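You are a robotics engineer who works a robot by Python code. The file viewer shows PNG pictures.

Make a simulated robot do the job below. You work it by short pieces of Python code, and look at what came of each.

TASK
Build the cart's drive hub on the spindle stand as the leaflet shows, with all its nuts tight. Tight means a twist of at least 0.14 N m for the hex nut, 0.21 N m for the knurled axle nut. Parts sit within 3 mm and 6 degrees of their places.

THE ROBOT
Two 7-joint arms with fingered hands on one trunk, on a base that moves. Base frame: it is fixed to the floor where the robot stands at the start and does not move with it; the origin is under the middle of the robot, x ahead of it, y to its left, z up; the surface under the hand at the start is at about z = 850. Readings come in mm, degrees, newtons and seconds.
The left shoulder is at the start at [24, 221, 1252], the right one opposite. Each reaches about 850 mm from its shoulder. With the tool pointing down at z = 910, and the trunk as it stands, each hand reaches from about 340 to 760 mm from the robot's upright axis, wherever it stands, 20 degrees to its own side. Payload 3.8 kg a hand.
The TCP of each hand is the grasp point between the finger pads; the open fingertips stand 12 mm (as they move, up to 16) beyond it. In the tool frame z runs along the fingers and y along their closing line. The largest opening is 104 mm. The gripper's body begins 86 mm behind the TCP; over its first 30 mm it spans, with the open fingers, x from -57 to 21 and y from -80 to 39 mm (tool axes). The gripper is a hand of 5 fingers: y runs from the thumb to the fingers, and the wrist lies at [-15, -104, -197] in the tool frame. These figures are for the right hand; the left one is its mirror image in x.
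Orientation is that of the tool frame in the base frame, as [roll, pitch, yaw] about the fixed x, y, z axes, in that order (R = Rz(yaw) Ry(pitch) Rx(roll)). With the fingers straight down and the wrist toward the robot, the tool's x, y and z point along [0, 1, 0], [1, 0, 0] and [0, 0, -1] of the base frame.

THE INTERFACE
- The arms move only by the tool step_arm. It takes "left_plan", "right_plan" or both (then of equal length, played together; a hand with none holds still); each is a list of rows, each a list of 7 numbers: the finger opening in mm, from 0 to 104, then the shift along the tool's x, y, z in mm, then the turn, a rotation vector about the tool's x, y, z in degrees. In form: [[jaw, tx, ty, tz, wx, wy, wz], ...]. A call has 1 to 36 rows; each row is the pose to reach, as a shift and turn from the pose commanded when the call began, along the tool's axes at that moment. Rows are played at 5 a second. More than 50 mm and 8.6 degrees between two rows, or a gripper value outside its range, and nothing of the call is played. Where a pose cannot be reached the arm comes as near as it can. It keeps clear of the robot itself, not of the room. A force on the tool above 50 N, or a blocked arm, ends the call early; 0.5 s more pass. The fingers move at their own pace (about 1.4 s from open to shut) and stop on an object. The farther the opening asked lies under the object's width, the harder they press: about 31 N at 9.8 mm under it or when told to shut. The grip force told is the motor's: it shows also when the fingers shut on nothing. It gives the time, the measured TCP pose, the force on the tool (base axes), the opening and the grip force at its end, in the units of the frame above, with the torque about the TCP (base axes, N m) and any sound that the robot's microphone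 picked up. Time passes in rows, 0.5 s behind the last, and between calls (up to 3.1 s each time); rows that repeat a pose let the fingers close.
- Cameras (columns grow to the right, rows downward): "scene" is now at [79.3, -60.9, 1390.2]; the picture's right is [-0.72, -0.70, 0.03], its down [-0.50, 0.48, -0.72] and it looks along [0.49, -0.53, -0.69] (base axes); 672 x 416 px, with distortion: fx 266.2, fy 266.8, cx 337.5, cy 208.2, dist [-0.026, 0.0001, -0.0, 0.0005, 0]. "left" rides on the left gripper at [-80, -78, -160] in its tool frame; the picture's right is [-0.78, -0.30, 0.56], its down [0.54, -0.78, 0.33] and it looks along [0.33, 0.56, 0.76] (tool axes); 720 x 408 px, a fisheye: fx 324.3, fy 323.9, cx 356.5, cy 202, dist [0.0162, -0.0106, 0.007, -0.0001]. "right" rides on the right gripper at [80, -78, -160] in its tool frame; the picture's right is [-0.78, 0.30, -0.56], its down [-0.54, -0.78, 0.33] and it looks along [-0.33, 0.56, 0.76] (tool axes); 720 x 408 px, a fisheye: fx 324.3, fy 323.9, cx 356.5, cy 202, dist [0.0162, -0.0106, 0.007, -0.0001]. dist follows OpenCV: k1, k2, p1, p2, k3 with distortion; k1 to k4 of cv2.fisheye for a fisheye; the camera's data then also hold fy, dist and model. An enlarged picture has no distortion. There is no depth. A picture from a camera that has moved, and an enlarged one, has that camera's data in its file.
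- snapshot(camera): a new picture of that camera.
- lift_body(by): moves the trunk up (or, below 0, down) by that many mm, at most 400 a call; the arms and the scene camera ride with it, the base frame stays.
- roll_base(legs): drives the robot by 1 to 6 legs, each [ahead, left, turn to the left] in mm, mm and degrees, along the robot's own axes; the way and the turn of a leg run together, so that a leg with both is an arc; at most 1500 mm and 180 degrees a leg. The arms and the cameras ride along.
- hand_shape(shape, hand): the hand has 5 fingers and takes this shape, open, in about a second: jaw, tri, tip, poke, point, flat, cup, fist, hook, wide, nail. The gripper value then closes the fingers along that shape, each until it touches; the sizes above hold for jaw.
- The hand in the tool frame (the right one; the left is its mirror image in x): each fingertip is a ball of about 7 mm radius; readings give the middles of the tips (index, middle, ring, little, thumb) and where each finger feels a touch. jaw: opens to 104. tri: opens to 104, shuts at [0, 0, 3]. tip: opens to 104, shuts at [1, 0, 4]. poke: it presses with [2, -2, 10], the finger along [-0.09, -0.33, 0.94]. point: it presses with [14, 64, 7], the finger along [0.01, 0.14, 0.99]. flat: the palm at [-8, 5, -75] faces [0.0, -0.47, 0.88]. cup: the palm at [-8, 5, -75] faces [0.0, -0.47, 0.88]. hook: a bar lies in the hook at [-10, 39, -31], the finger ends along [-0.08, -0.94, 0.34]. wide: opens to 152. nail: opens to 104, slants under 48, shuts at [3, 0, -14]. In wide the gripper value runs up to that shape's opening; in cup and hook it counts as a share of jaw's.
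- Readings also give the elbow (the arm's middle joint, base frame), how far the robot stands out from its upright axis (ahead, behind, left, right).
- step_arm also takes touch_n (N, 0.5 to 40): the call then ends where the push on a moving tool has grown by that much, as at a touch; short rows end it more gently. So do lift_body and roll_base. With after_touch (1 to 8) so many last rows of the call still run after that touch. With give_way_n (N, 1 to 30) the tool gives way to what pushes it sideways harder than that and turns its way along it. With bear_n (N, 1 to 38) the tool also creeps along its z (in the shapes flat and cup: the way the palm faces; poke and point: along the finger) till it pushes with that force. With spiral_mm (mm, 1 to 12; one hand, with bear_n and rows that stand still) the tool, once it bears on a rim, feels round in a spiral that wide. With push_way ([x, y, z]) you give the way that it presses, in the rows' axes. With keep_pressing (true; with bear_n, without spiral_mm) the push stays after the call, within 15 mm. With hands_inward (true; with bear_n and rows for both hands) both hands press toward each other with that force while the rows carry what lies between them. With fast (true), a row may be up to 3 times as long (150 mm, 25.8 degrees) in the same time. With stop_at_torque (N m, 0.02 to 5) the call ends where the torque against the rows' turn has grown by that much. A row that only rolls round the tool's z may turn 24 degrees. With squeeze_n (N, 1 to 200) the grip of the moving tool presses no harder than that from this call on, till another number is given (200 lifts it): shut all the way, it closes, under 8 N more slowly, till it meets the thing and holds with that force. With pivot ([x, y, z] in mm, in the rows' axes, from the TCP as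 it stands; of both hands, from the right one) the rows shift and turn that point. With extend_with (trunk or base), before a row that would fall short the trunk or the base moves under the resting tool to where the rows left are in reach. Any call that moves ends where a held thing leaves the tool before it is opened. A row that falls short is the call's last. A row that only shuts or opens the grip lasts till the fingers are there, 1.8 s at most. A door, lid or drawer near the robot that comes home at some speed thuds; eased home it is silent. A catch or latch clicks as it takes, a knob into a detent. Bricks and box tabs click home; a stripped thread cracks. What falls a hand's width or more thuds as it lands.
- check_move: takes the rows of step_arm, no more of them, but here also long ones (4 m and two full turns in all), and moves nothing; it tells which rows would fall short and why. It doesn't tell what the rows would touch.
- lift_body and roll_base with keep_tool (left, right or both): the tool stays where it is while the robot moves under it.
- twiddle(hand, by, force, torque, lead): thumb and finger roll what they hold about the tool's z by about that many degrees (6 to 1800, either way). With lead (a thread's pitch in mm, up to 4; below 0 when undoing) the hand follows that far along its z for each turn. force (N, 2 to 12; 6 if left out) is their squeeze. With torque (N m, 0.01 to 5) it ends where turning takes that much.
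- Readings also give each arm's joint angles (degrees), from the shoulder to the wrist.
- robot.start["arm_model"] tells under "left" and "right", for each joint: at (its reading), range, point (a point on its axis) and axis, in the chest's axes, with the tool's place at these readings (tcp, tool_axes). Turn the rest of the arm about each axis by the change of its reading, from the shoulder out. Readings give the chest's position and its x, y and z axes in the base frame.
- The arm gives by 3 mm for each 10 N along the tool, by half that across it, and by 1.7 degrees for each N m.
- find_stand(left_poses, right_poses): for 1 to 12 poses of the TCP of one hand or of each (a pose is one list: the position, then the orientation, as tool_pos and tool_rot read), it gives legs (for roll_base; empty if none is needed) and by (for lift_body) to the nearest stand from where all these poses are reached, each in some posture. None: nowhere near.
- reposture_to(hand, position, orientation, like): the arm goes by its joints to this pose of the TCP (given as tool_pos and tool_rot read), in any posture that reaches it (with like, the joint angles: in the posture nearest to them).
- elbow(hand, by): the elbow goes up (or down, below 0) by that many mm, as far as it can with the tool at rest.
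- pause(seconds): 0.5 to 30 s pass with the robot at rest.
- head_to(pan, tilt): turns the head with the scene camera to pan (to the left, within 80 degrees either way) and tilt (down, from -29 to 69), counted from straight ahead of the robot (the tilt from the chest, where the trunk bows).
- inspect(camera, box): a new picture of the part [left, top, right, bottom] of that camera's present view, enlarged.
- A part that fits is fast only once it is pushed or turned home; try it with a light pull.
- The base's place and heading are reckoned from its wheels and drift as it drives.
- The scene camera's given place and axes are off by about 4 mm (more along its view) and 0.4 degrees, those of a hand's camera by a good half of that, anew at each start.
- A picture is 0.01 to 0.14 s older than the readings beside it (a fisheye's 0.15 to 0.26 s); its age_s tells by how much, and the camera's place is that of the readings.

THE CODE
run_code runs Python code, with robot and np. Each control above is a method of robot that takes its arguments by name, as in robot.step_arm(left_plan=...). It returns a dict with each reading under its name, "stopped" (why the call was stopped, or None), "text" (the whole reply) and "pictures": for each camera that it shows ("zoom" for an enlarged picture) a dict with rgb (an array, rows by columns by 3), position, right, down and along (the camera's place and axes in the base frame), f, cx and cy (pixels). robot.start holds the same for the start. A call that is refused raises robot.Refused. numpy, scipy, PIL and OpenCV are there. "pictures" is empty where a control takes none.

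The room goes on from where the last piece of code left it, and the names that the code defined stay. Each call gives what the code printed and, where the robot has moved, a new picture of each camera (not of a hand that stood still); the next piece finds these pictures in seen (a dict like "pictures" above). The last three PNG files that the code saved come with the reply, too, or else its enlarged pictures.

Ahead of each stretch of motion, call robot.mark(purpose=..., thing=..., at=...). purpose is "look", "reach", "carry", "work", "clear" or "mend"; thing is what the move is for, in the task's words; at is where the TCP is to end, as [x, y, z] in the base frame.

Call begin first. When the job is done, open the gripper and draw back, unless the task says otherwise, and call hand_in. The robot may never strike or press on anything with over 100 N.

Request:
begin()

```text
The code runs in /workdir/runs/start0.
time_s: 0.0
left_tool_pos: [493.9, -62.7, 1182.3]
left_tool_rot: [180.0, 0.0, 90.1]
left_force: [-0.5, 0.2, 0.0]
left_moment: [0.02, -0.03, 0.03]
left_finger_gap: 103.6
left_grasp_force: 0.0
left_shape: jaw
left_fingertips: [[-6.4, 58.1, 3.7], [11.1, 58.6, 3.7], [27.8, 59.3, 0.1], [42.6, 57.5, -19.0], [-0.5, -58.7, 1.9]]
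left_joint angles: [91.6, 10.8, -68.0, 92.8, 52.4, -102.6, 70.3]
left_elbow: [316.0, 247.6, 1254.7]
right_tool_pos: [334.5, -474.4, 1187.9]
right_tool_rot: [180.0, -0.1, 90.0]
right_force: [0.2, 0.4, 0.9]
right_moment: [0.0, -0.01, 0.0]
right_finger_gap: 103.6
right_grasp_force: 0.1
right_shape: jaw
right_fingertips: [[6.1, 58.5, 2.7], [-10.4, 58.5, 4.2], [-28.3, 59.0, -0.1], [-42.6, 57.1, -18.7], [-0.3, -59.1, 2.5]]
right_joint angles: [-6.0, 60.8, 56.1, 119.7, 75.5, -105.1, 4.9]
right_elbow: [22.0, -488.2, 1134.0]
trunk travel left (down, up): [-325.0, 131.0]
robot x, y, heading: [-0.1, -0.4, 0.2]
stands out: [569.0, 316.0, 315.0, 549.0]
chest position: [-16.4, -0.8, 1253.4]
chest axes: [[0.9989, 0.0, -0.0472], [0.0, 1.0, 0.0001], [0.0472, -0.0001, 0.9989]]
head pan, tilt: [-45.9, 41.9]
at 0 s; pictures: scene, right, left
```

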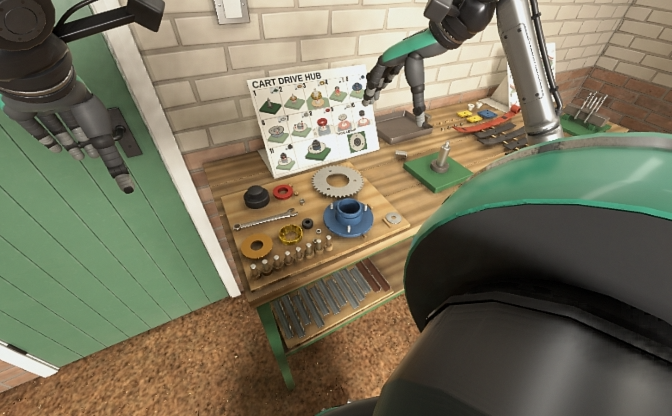

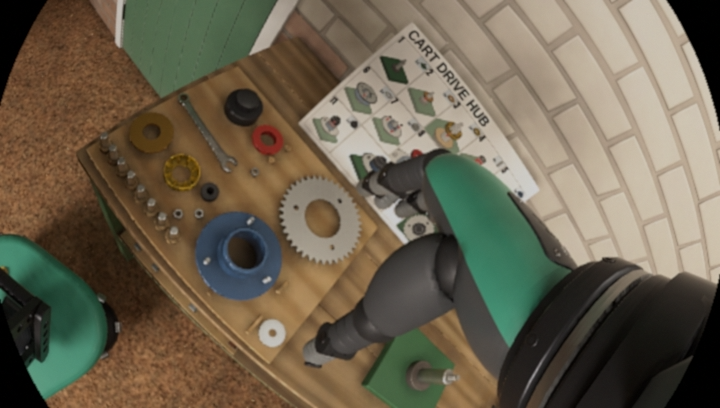

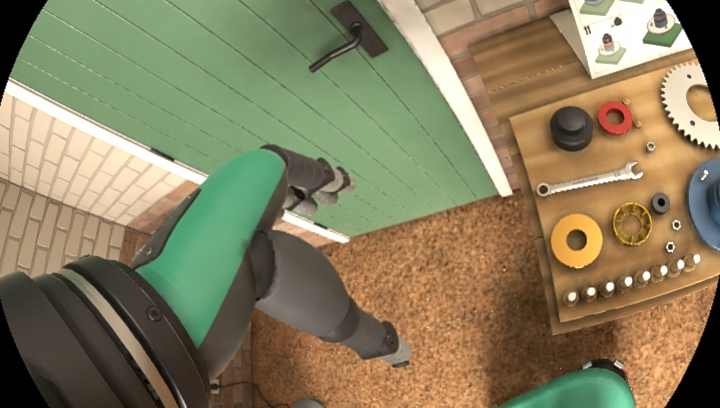

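```python
import numpy as np, cv2
from PIL import Image
print(robot.start.keys())
print(robot.start['arm_model'])
for k,p in robot.start['pictures'].items():
    print(k,{a:b for a,b in p.items() if a!='rgb'})
r=robot.inspect(camera='scene',box=[240,55,390,185])
print(r['text'])
print({a:b for a,b in r['pictures']['zoom'].items() if a!='rgb'}, r['pictures']['zoom']['rgb'].shape)
```

```text
dict_keys(['stopped', 'text', 'time_s', 'left_tool_pos', 'left_tool_rot', 'left_force', 'left_moment', 'left_finger_gap', 'left_grasp_force', 'left_shape', 'left_fingertips', 'left_joint angles', 'left_elbow', 'right_tool_pos', 'right_tool_rot', 'right_force', 'right_moment', 'right_finger_gap', 'right_grasp_force', 'right_shape', 'right_fingertips', 'right_joint angles', 'right_elbow', 'trunk travel left (down, up)', 'robot x, y, heading', 'stands out', 'chest position', 'chest axes', 'head pan, tilt', 'pictures', 'arm_model'])
{'left': {'at': [91.6, 10.81, -67.98, 92.82, 52.37, -102.6, 70.3], 'range': [[-66.0, 170.0], [-23.0, 147.0], [-147.0, 147.0], [2.0, 144.0], [-164.0, 164.0], [-115.0, 115.0], [-172.0, 172.0]], 'point': [[39.8, 152.2, 0.2], [39.8, 221.3, 0.2], [125.8, 237.7, 2.6], [331.3, 249.1, 19.5], [372.6, 156.9, 60.5], [398.2, -48.0, 144.9], [433.3, -48.0, 102.5]], 'axis': [[0.0, -1.0, 0.0001], [-0.0281, 0.0001, 0.9996], [-0.9819, -0.1875, -0.0276], [0.0963, -0.3684, -0.9246], [-0.1148, 0.9187, -0.378], [-0.7242, -0.3378, -0.6011], [-0.6385, -0.0005, 0.7696]], 'slides': [False, False, False, False, False, False, False], 'tcp': [511.8, -62.9, -47.3], 'tool_axes': [[-0.001, 1.0, -0.0002], [0.9989, 0.001, 0.0468], [0.0468, -0.0001, -0.9989]]}, 'right': {'at': [-5.99, 60.82, 56.05, 119.73, 75.46, -105.14, 4.85], 'range': [[-66.0, 170.0], [-23.0, 147.0], [-147.0, 147.0], [2.0,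 144.0], [-164.0, 164.0], [-115.0, 115.0], [-172.0, 172.0]], 'point': [[39.8, -151.9, 0.3], [39.8, -220.9, 0.3], [35.3, -297.4, -42.2], [43.6, -487.9, -121.7], [111.7, -507.6, -38.9], [239.5, -489.4, 143.0], [274.6, -489.3, 100.7]], 'axis': [[0.0, -1.0, 0.0001], [-0.9946, 0.0, 0.1042], [-0.0508, -0.8731, -0.4848], [-0.7742, -0.2722, 0.5714], [0.573, 0.0819, 0.8154], [0.0657, -0.9964, 0.0539], [0.6388, 0.0005, -0.7694]], 'slides': [False, False, False, False, False, False, False], 'tcp': [353.1, -474.3, -49.1], 'tool_axes': [[-0.0007, 1.0, 0.0001], [0.9989, 0.0007, 0.0472], [0.0472, 0.0001, -0.9989]]}}
scene {'position': array([  79.3,  -60.9, 1390.2]), 'right': array([-0.7168, -0.6965,  0.0338]), 'down': array([-0.4997,  0.4793, -0.7216]), 'along': array([ 0.4864, -0.5341, -0.6915]), 'f': 266.2, 'cx': 337.5, 'cy': 208.2, 'fy': 266.8, 'dist': array([-0.026 ,  0.0001, -0.    ,  0.0005,  0.    ]), 'model': 'radial', 'age_s': 0.102}
right {'position': array([ 256.6, -394.2, 1347.3]), 'right': array([ 0.2963, -0.7764,  0.5562]), 'down': array([-0.7754, -0.5355, -0.3345]), 'along': array([ 0.5576, -0.3321, -0.7608]), 'f': 324.3, 'cx': 356.5, 'cy': 202.0, 'fy': 323.9, 'dist': array([ 0.0162, -0.0106,  0.007 , -0.0001]), 'model': 'fisheye', 'age_s': 0.209}
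left {'position': array([ 416. , -142.8, 1339.6]), 'right': array([-0.2966, -0.7761, -0.5564]), 'down': array([-0.7771,  0.5348, -0.3317]), 'along': array([ 0.555 ,  0.3341, -0.7618]), 'f': 324.3, 'cx': 356.5, 'cy': 202.0, 'fy': 323.9, 'dist': array([ 0.0162, -0.0106,  0.007 , -0.0001]), 'model': 'fisheye', 'age_s': 0.22}
3.16 times; it has an f, cx and cy of its own
{'position': array([  79.3,  -60.9, 1390.2]), 'right': array([-0.7168, -0.6965,  0.0338]), 'down': array([-0.4997,  0.4793, -0.7216]), 'along': array([ 0.4864, -0.5341, -0.6915]), 'f': 841.4, 'cx': 408.5, 'cy': 489.1, 'age_s': 0.102} (416, 672, 3)
at 0 s; pictures: 002_zoom.png
```

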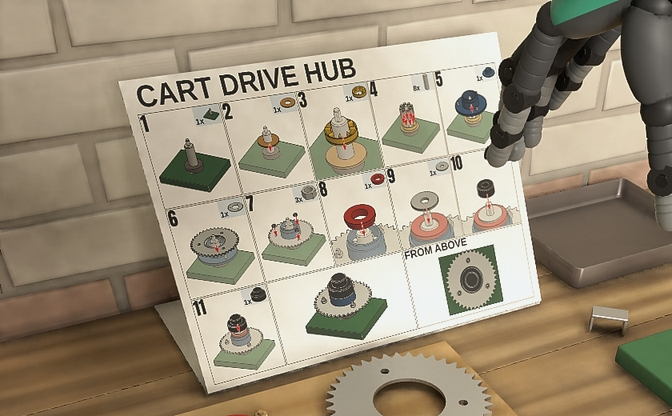

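```python
def zoom(cam,box,name=None,scale=2):
    r=robot.inspect(camera=cam,box=box)
    p=r['pictures']['zoom']
    if name:
        im=Image.fromarray(p['rgb']); im=im.resize((int(im.width*scale),int(im.height*scale)),Image.LANCZOS); im.save(name)
    return p
zoom('scene',[250,75,320,120],'a.png')
zoom('scene',[305,68,375,113],'b.png')
zoom('scene',[258,103,328,148],'c.png')
```

```text
at 0 s; pictures: a.png, b.png, c.png
```

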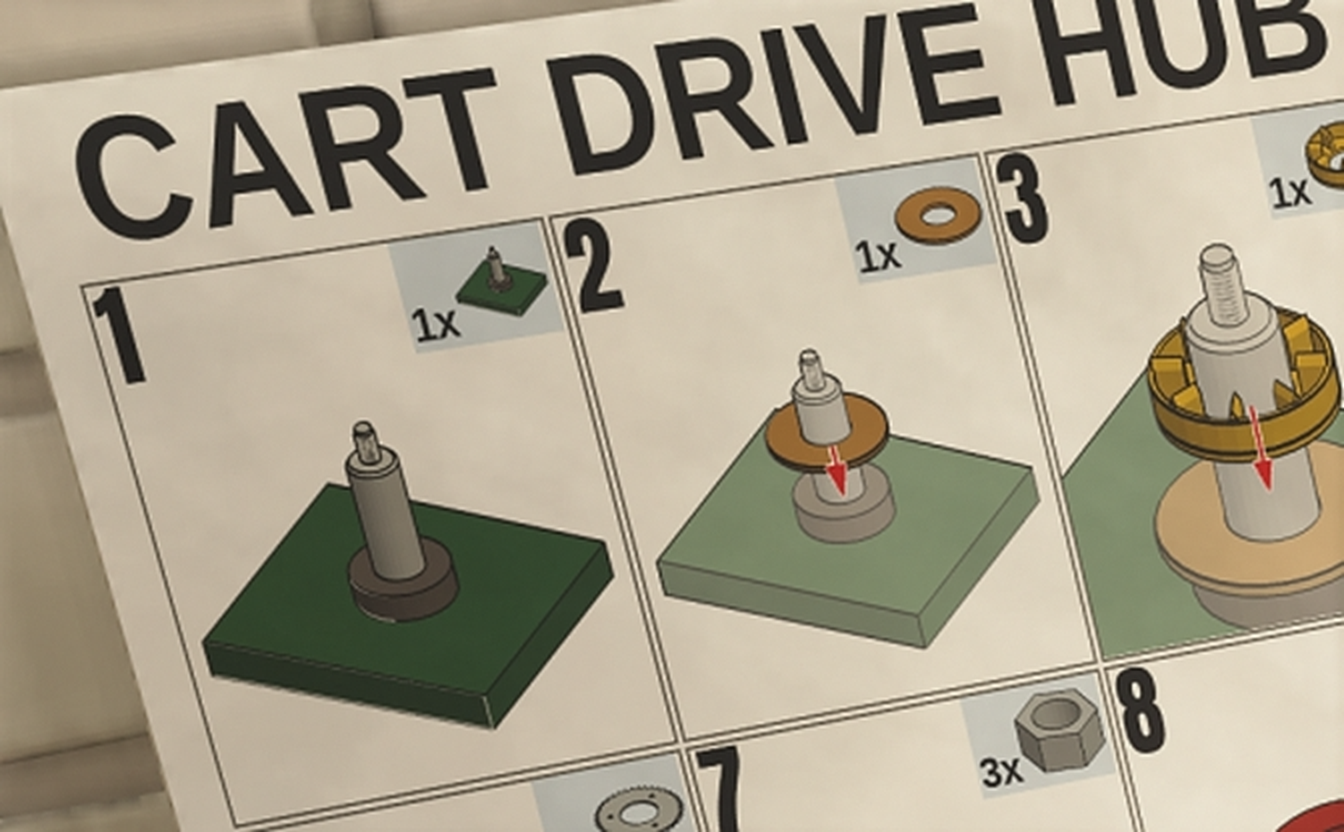

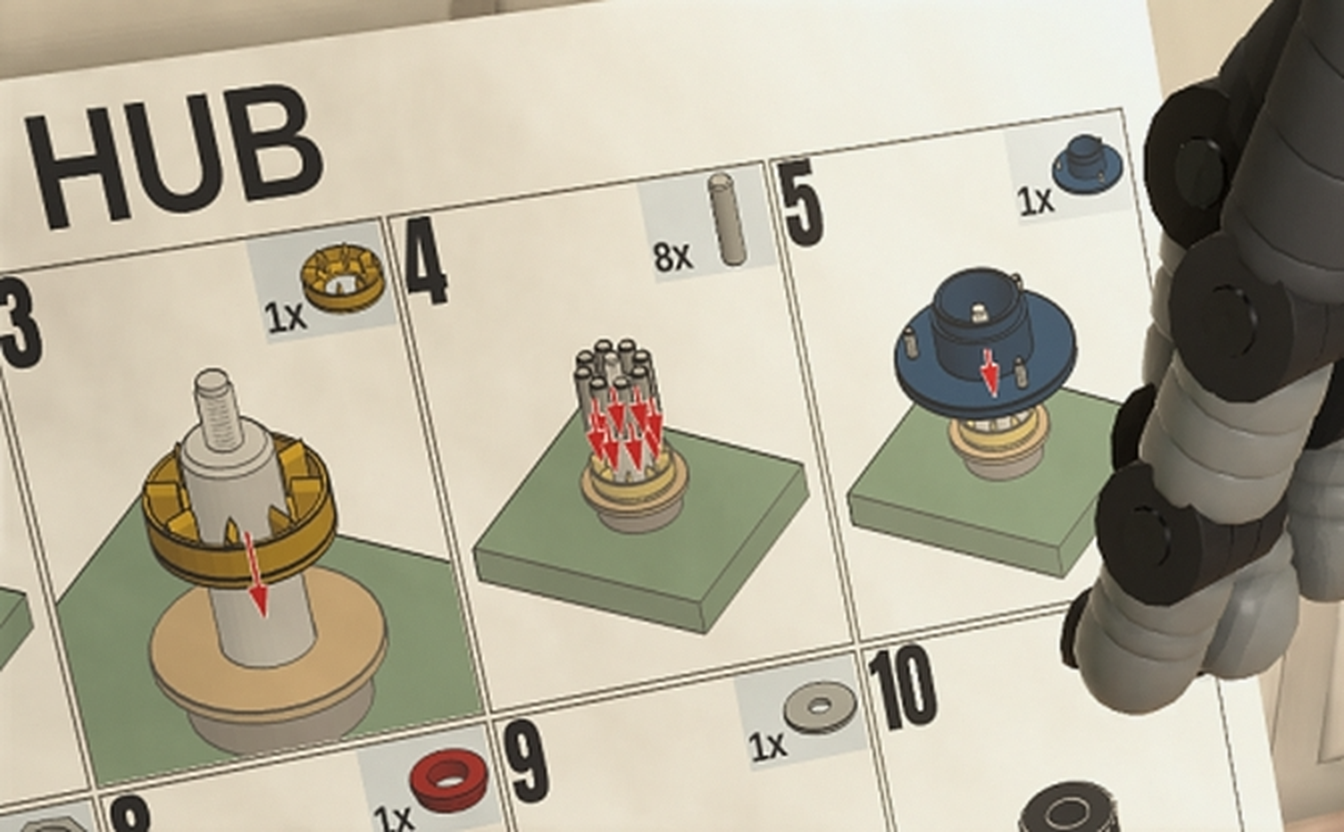

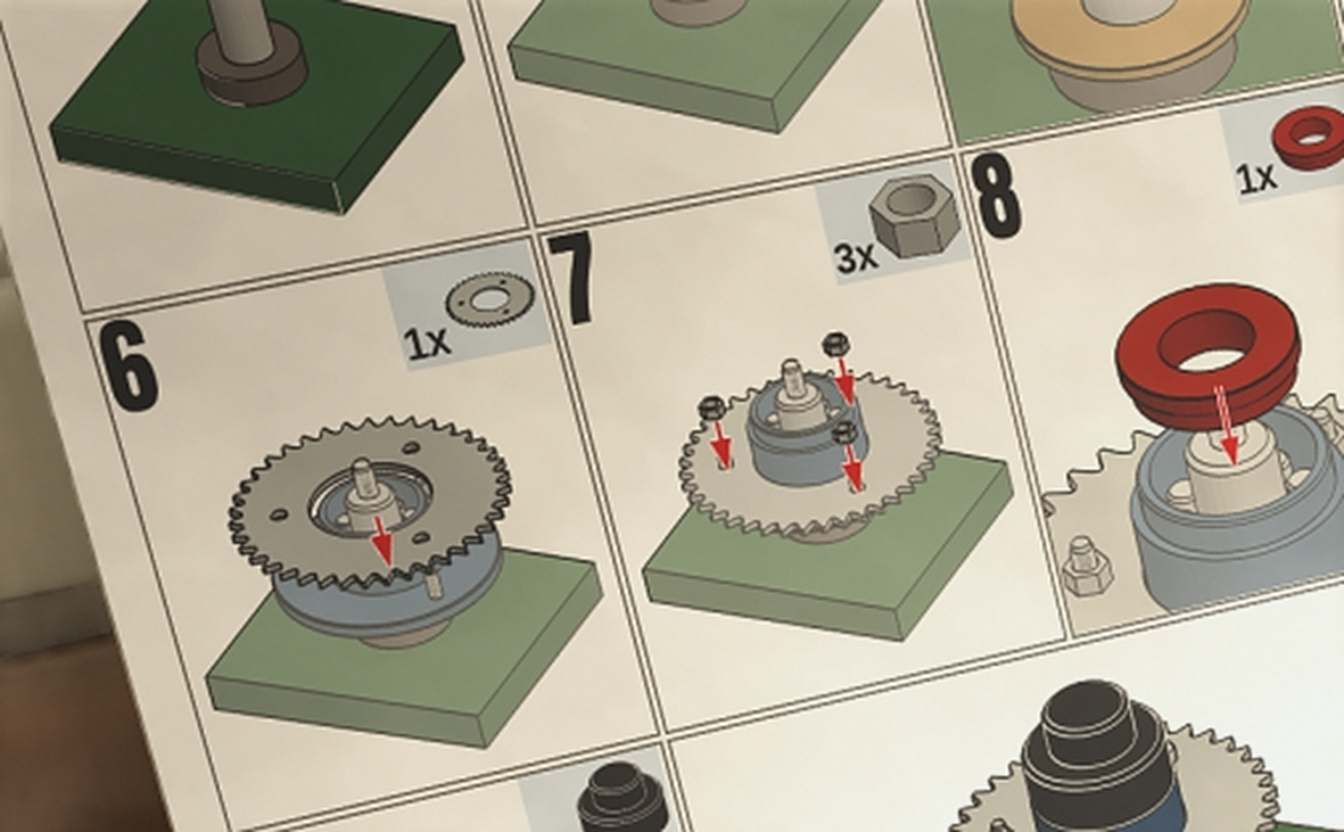

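```python
zoom('scene',[308,97,378,142],'a.png')
zoom('scene',[264,130,334,175],'b.png')
zoom('scene',[310,122,380,167],'c.png')
```

```text
at 0 s; pictures: a.png, b.png, c.png
```

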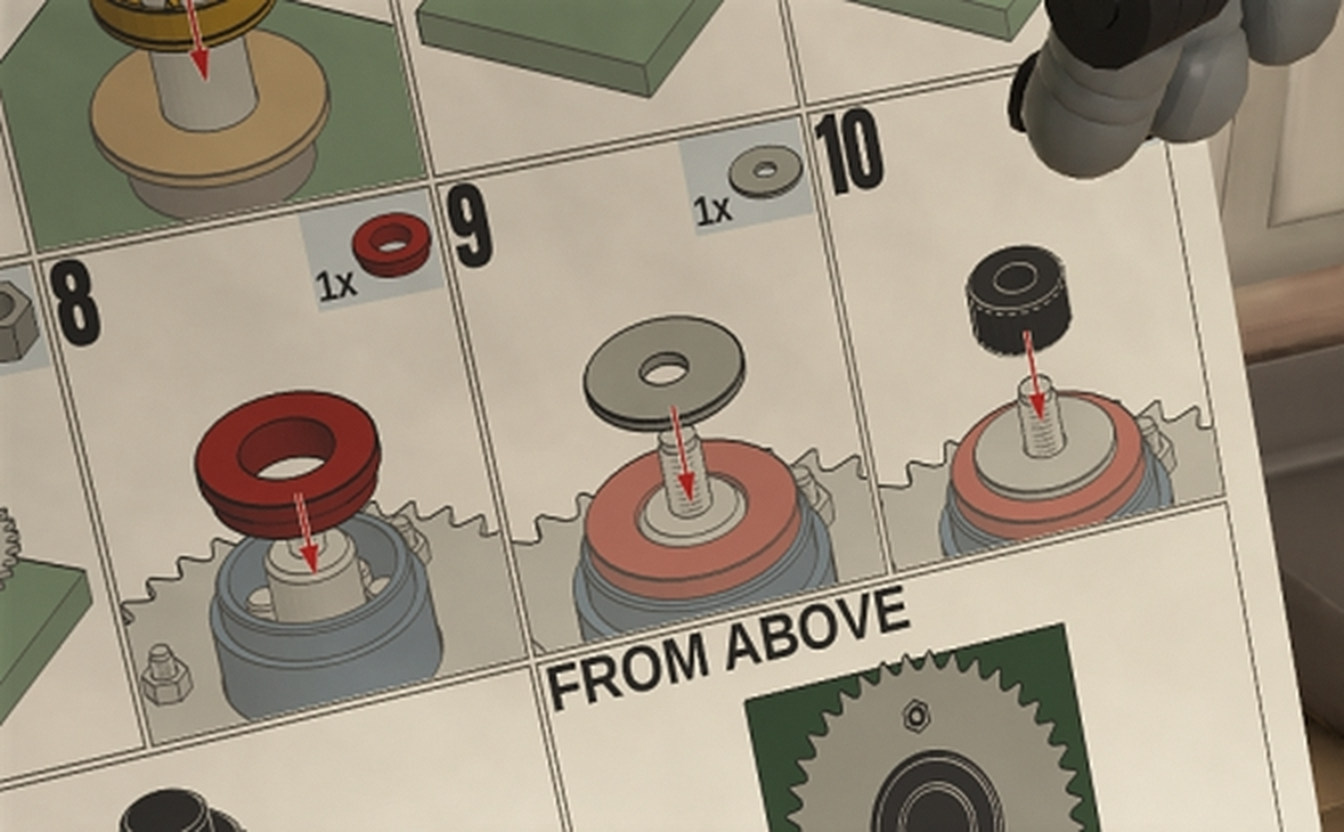

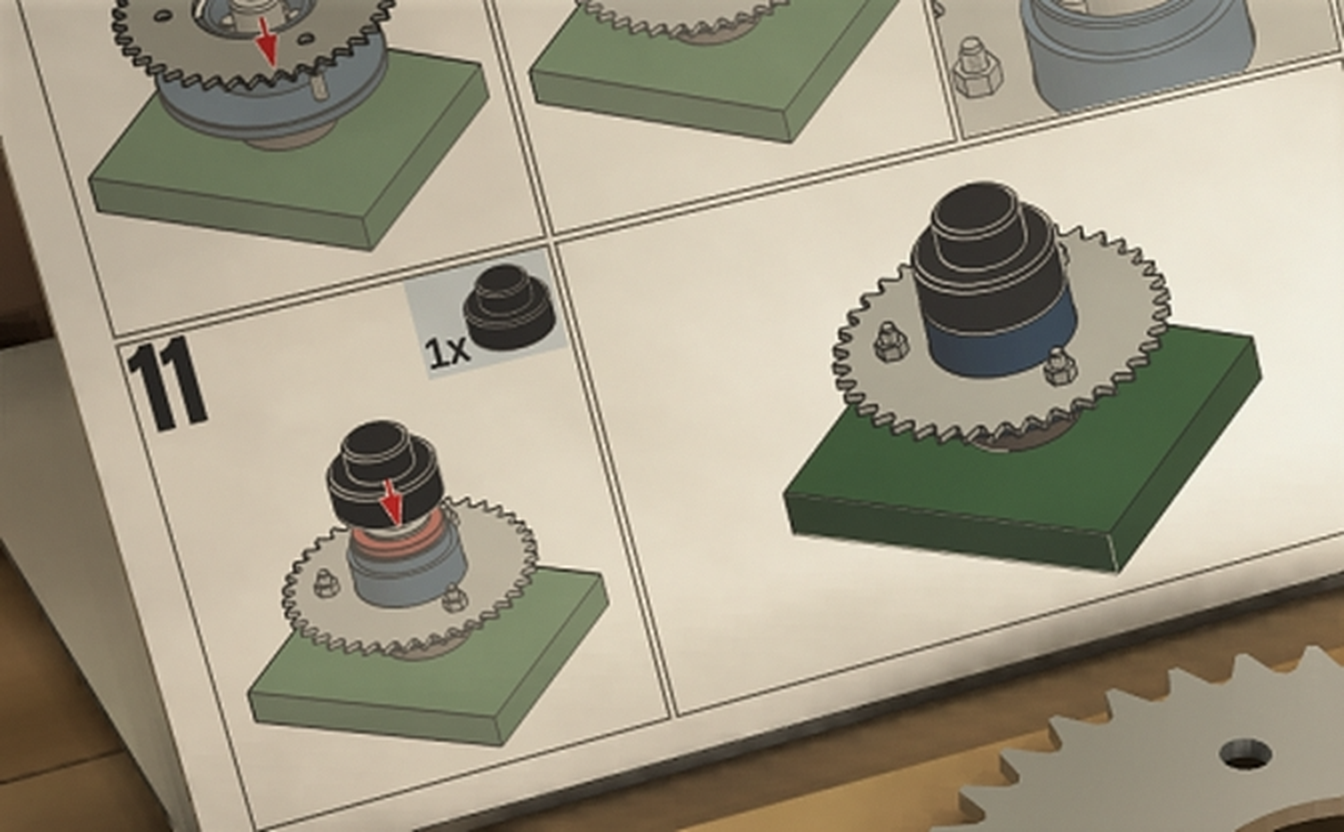

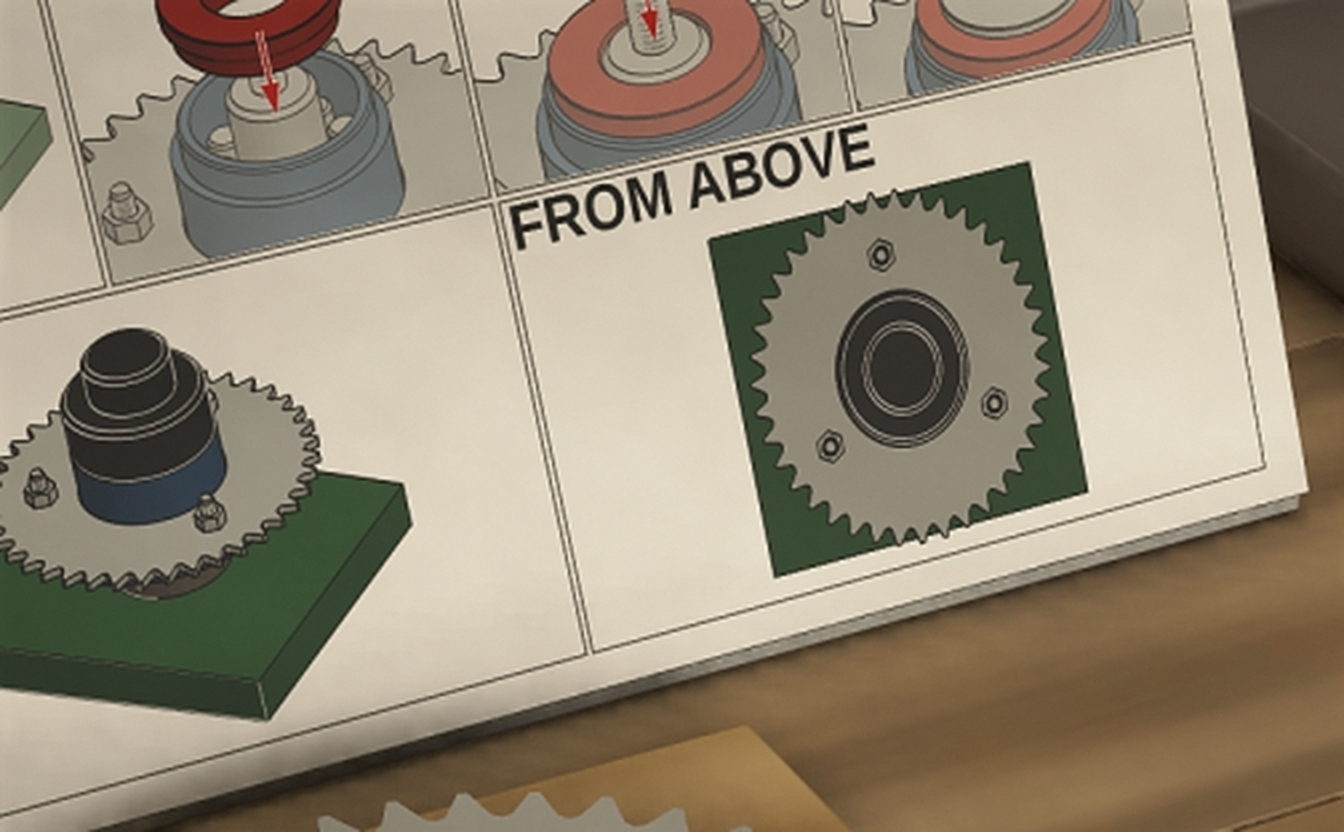

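```python
Z={}
Z['s_tray']=zoom('scene',[215,160,415,295],'a.png')
Z['r_tray']=zoom('right',[70,60,380,370],'b.png')
Z['l_tray']=zoom('left',[500,80,720,340],'c.png')
```

```text
at 0 s; pictures: a.png, b.png, c.png
```

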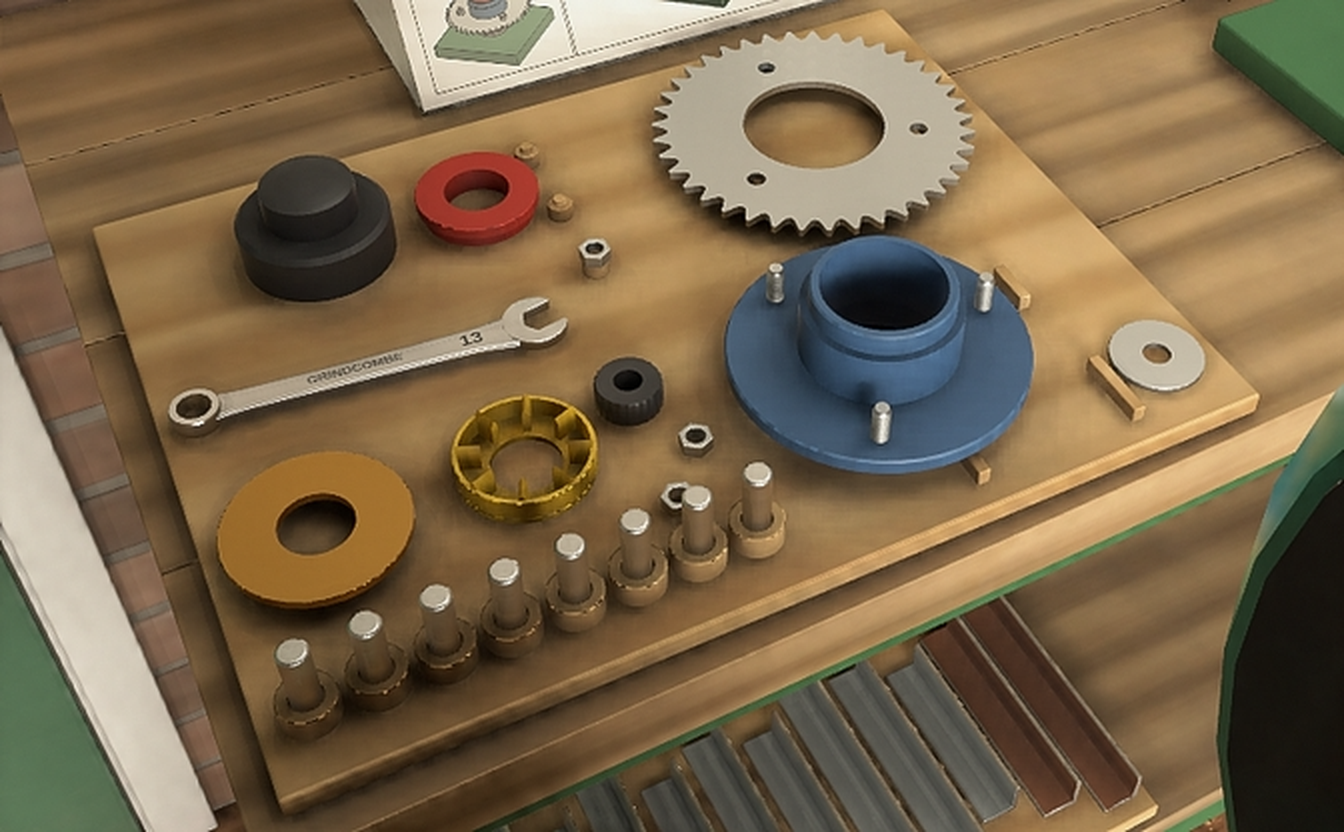

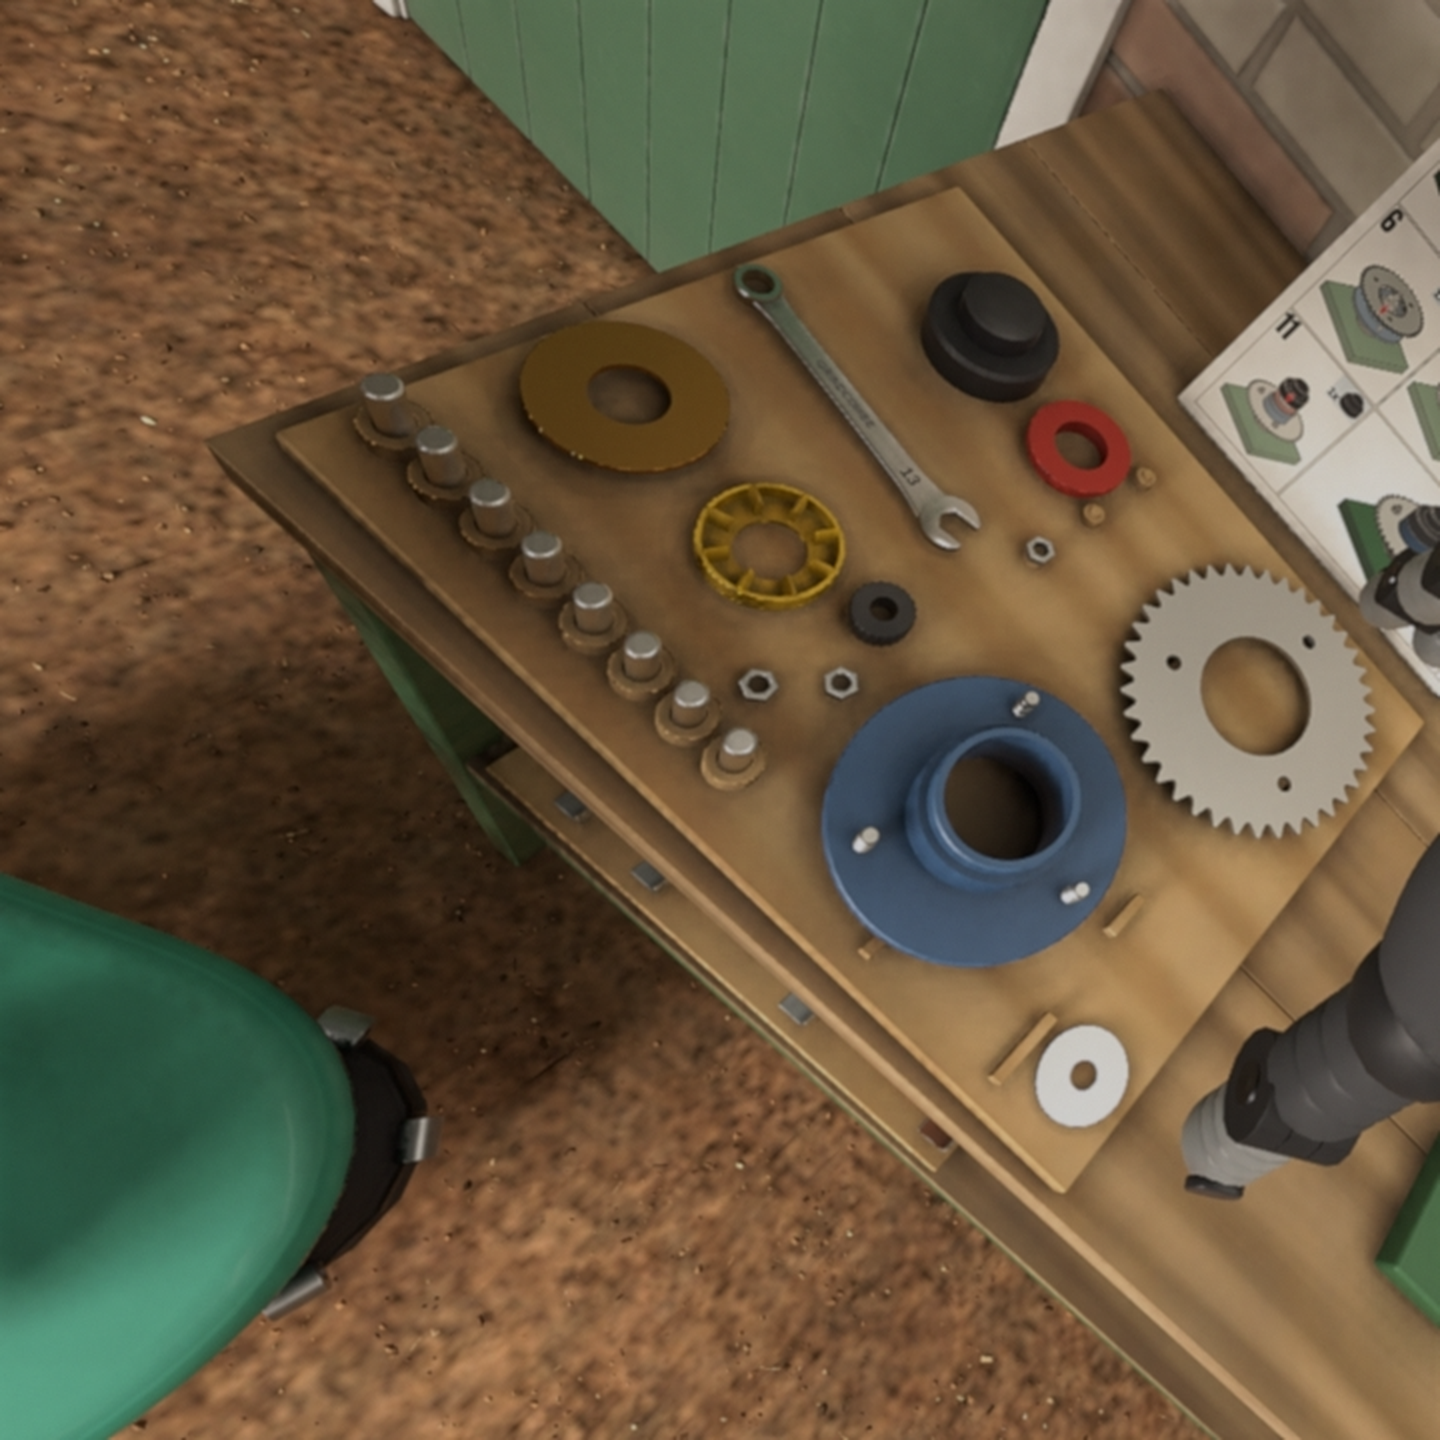

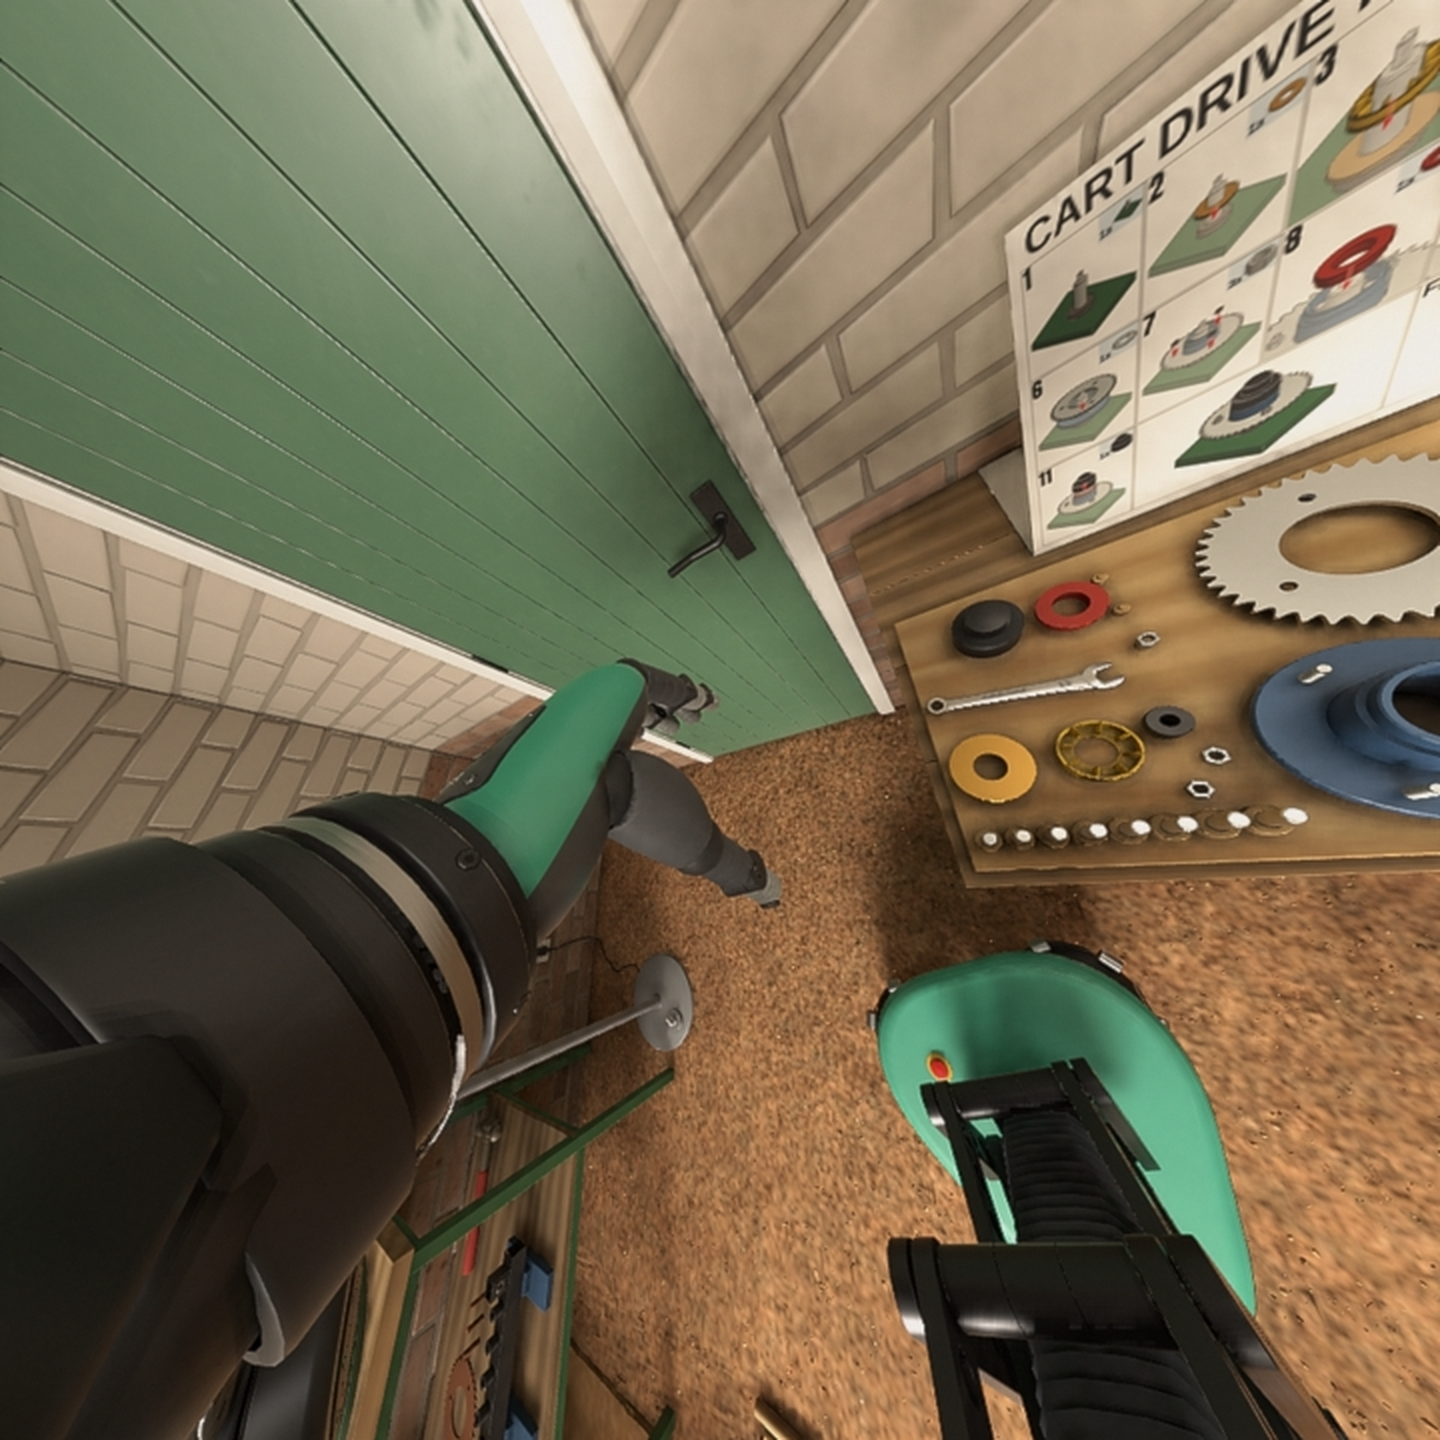

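```python
from scipy.spatial.transform import Rotation as Rot
from scipy.optimize import least_squares
np.set_printoptions(precision=2,suppress=True,linewidth=160)
def camR(p):
    R=np.array([p['right'],p['down'],p['along']],float).T
    u,s,vt=np.linalg.svd(R); return u@vt
def ray(p,u,v):
    R=camR(p); f=p['f']; fy=p.get('fy',f)
    m=p.get('model')
    if m is None: d=np.array([(u-p['cx'])/f,(v-p['cy'])/fy,1.])
    else:
        K=np.array([[f,0,p['cx']],[0,fy,p['cy']],[0,0,1.]]); pt=np.array([[[u,v]]],float)
        if m=='fisheye': q=cv2.fisheye.undistortPoints(pt,K,np.array(p['dist'],float))[0,0]
        else: q=cv2.undistortPoints(pt,K,np.array(p['dist'],float))[0,0]
        d=np.array([q[0],q[1],1.])
    d=R@d; return np.array(p['position'],float), d/np.linalg.norm(d)
def proj(p,X):
    X=np.atleast_2d(np.array(X,float)); c=(X-p['position'])@camR(p); f=p['f']; fy=p.get('fy',f); m=p.get('model')
    if m is None: x=c[:,0]/c[:,2]; y=c[:,1]/c[:,2]
    elif m=='fisheye':
        r=np.hypot(c[:,0],c[:,1])+1e-12; th=np.arctan2(r,c[:,2]); k=p['dist']
        td=th*(1+k[0]*th**2+k[1]*th**4+k[2]*th**6+k[3]*th**8); x=c[:,0]/r*td; y=c[:,1]/r*td
    else:
        k=p['dist']; a=c[:,0]/c[:,2]; b=c[:,1]/c[:,2]; r2=a*a+b*b; s=1+k[0]*r2+k[1]*r2**2+k[4]*r2**3
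        x=a*s+2*k[2]*a*b+k[3]*(r2+2*a*a); y=b*s+k[2]*(r2+2*b*b)+2*k[3]*a*b
    return np.stack([x*f+p['cx'],y*fy+p['cy']],1)
def onz(p,u,v,z):
    o,d=ray(p,u,v); return o+d*(z-o[2])/d[2]
def tri(rays):
    A=np.zeros((3,3)); b=np.zeros(3)
    for o,d in rays:
        M=np.eye(3)-np.outer(d,d); A+=M; b+=M@o
    X=np.linalg.solve(A,b); return X,[float(np.round(np.linalg.norm(np.cross(X-o,d)),1)) for o,d in rays]
def s2(u,v,s=2): return ((u+.5)/s-.5,(v+.5)/s-.5)
pts={'bigwasher':((316,523),(629,394),(991,767)),
'cage_top':((524,448),(771,541),(1100,748)),
'knurl':((628,379),(883,608),(1169,720)),
'nutA':((595,248),(1041,549),(1147,637)),
'nutB':((696,435),(842,682),(1216,754)),
'nutC':((676,494),(758,683),(1201,789)),
'red':((476,189),(1080,445),(1071,603)),
'cap_top':((306,185),(1003,307),(987,617)),
'ring':((195,405),(757,282),(937,705)),
'r1':((292,651),(382,385),(990,839)),
'r8':((757,472),(740,741),(1295,816)),
'sprk':((814,125),(1255,695),(1360,538)),
'sh1':((766,67),(1308,641),(1306,497)),
'sh2':((757,178),(1174,662),(1288,586)),
'sh3':((919,128),(1284,784),None),
'hubtop':((885,283),(1005,800),None),
'stud1':((776,268),(1032,698),(1325,670)),
'stud2':((881,408),(872,834),None),
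'stud3':((986,278),(1082,890),None),
'washer':((1157,352),(1083,1074),None),
'c_fl':((281,806),(277,434),(975,868)),
'c_fr':((1258,396),(1063,1190),None),
'c_br':((884,10),(1424,720),None),
'c_bl':((94,228),(958,187),(894,624)),
}
P0={}
for k,v in pts.items():
    rs=[ray(Z[c],*s2(*q)) for c,q in zip(['s_tray','r_tray','l_tray'],v) if q]
    X,e=tri(rs); P0[k]=X; print(k,X,e)
Z['s_st']=zoom('scene',[395,130,485,200],'a.png')
Z['r_st']=zoom('right',[350,310,480,408],'b.png',1.3)
```

```text
bigwasher [ 493.71 -226.1   866.87] [1.5, 0.5, 1.6]
cage_top [ 466.65 -309.55  868.37] [1.5, 0.8, 1.3]
knurl [ 465.06 -364.78  869.72] [2.5, 0.4, 2.3]
nutA [ 540.62 -410.42  869.16] [2.2, 1.1, 1.8]
nutB [ 426.83 -369.36  860.85] [2.4, 0.4, 2.0]
nutC [ 407.54 -341.15  862.  ] [1.9, 0.3, 2.1]
red [ 612.32 -396.78  870.23] [1.2, 1.4, 1.3]
cap_top [ 639.45 -323.72  897.23] [1.8, 1.4, 1.7]
ring [ 586.12 -226.12  863.85] [1.7, 1.6, 1.9]
r1 [ 430.   -178.88  893.76] [2.0, 0.4, 2.4]
r8 [ 373.06 -352.9   895.03] [2.7, 0.5, 2.9]
sprk [ 533.12 -552.48  871.83] [1.2, 0.5, 0.7]
sh1 [ 587.33 -570.71  870.28] [1.7, 0.9, 1.2]
sh2 [ 524.83 -502.21  869.  ] [2.2, 0.5, 1.8]
sh3 [ 492.37 -588.52  874.62] [0.8, 0.8]
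hubtop [ 395.15 -452.3   919.76] [0.2, 0.2]
stud1 [ 451.91 -442.53  894.68] [2.1, 0.7, 2.4]
stud2 [ 363.11 -415.67  895.44] [1.2, 1.2]
stud3 [ 382.19 -505.93  897.  ] [1.0, 1.0]
washer [ 316.99 -553.41  864.24] [1.8, 1.8]
c_fl [ 410.02 -150.99  848.04] [2.2, 1.2, 1.9]
c_fr [ 271.87 -569.23  857.88] [2.1, 2.1]
c_br [ 590.56 -669.68  861.86] [1.6, 1.6]
c_bl [ 732.22 -255.87  853.82] [1.3, 1.6, 1.6]
at 0 s; pictures: a.png, b.png
```

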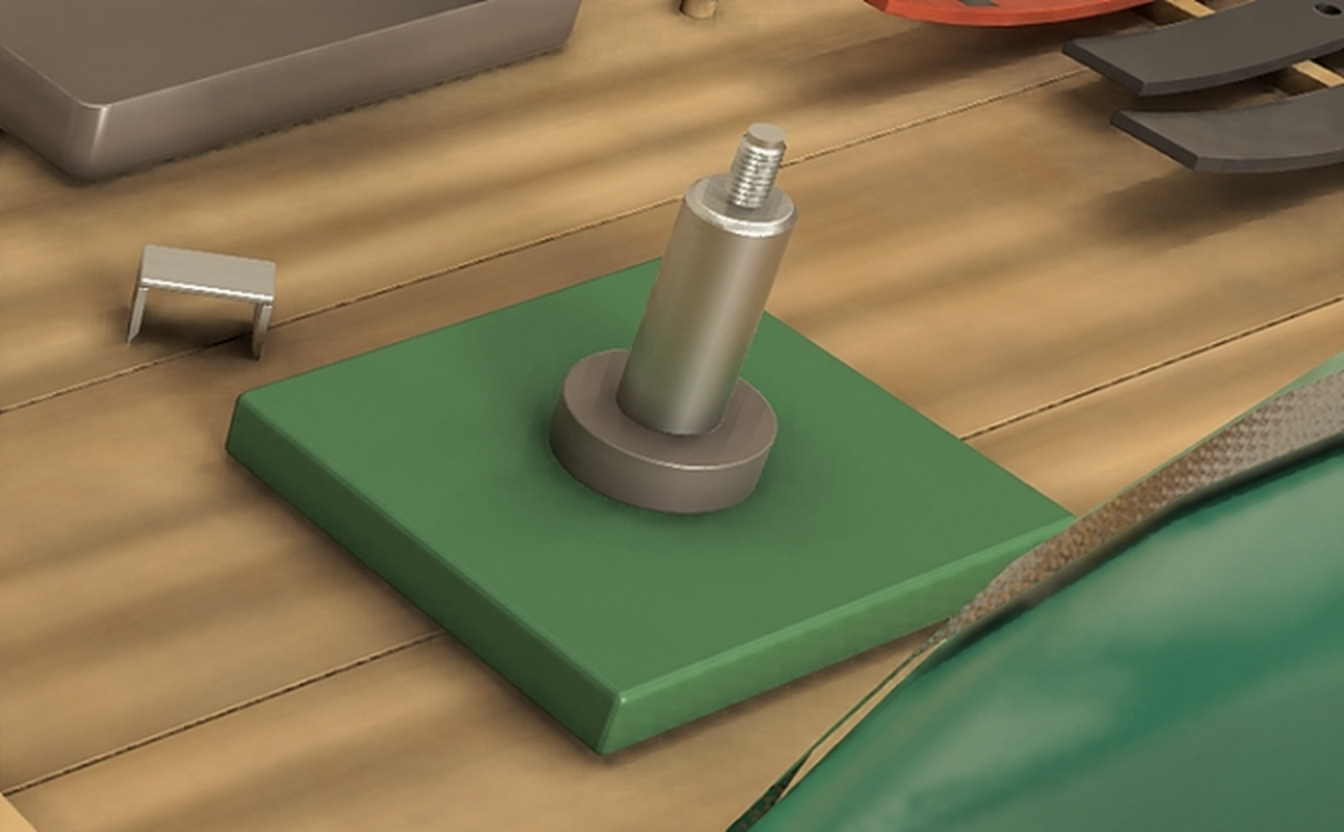

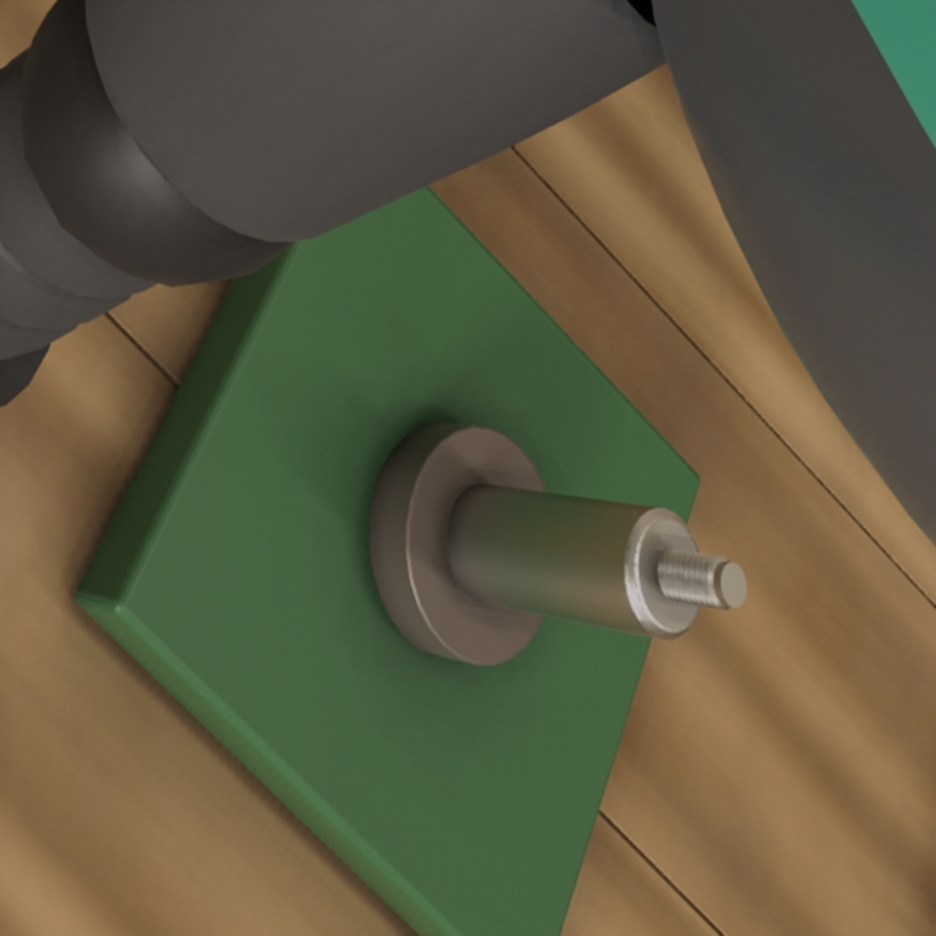

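```python
for k,(a,b) in {'tip':((765,134),(734,584)),'shoulder':((741,202),(668,573)),'collar':((670,408),(482,545)),'c1':((622,695),(122,606)),'c1b':((605,755),(78,597))}.items():
    X,e=tri([ray(Z['s_st'],*s2(*a)),ray(Z['r_st'],*s2(*b,1.3))]); P0[k]=X; print(k,X,e)
for q in [(242,394),(622,695),(1075,516)]: print(onz(Z['s_st'],*s2(*q),P0['c1'][2]))
Z['s1']=zoom('scene',[235,215,305,285],'a.png')
Z['s2']=zoom('scene',[280,195,350,260],'b.png')
Z['s3']=zoom('scene',[335,190,410,245],'c.png')
```

```text
tip [ 343.65 -853.44  974.86] [1.5, 1.5]
shoulder [ 343.45 -852.87  954.58] [1.6, 1.6]
collar [ 342.61 -852.74  888.23] [1.6, 1.6]
c1 [ 294.4  -748.24  870.35] [1.8, 1.8]
c1b [ 293.68 -749.15  849.37] [2.2, 2.2]
[ 443.09 -794.26  870.35]
[ 293.1  -749.75  870.35]
[ 242.78 -919.37  870.35]
at 0 s; pictures: a.png, b.png, c.png
```

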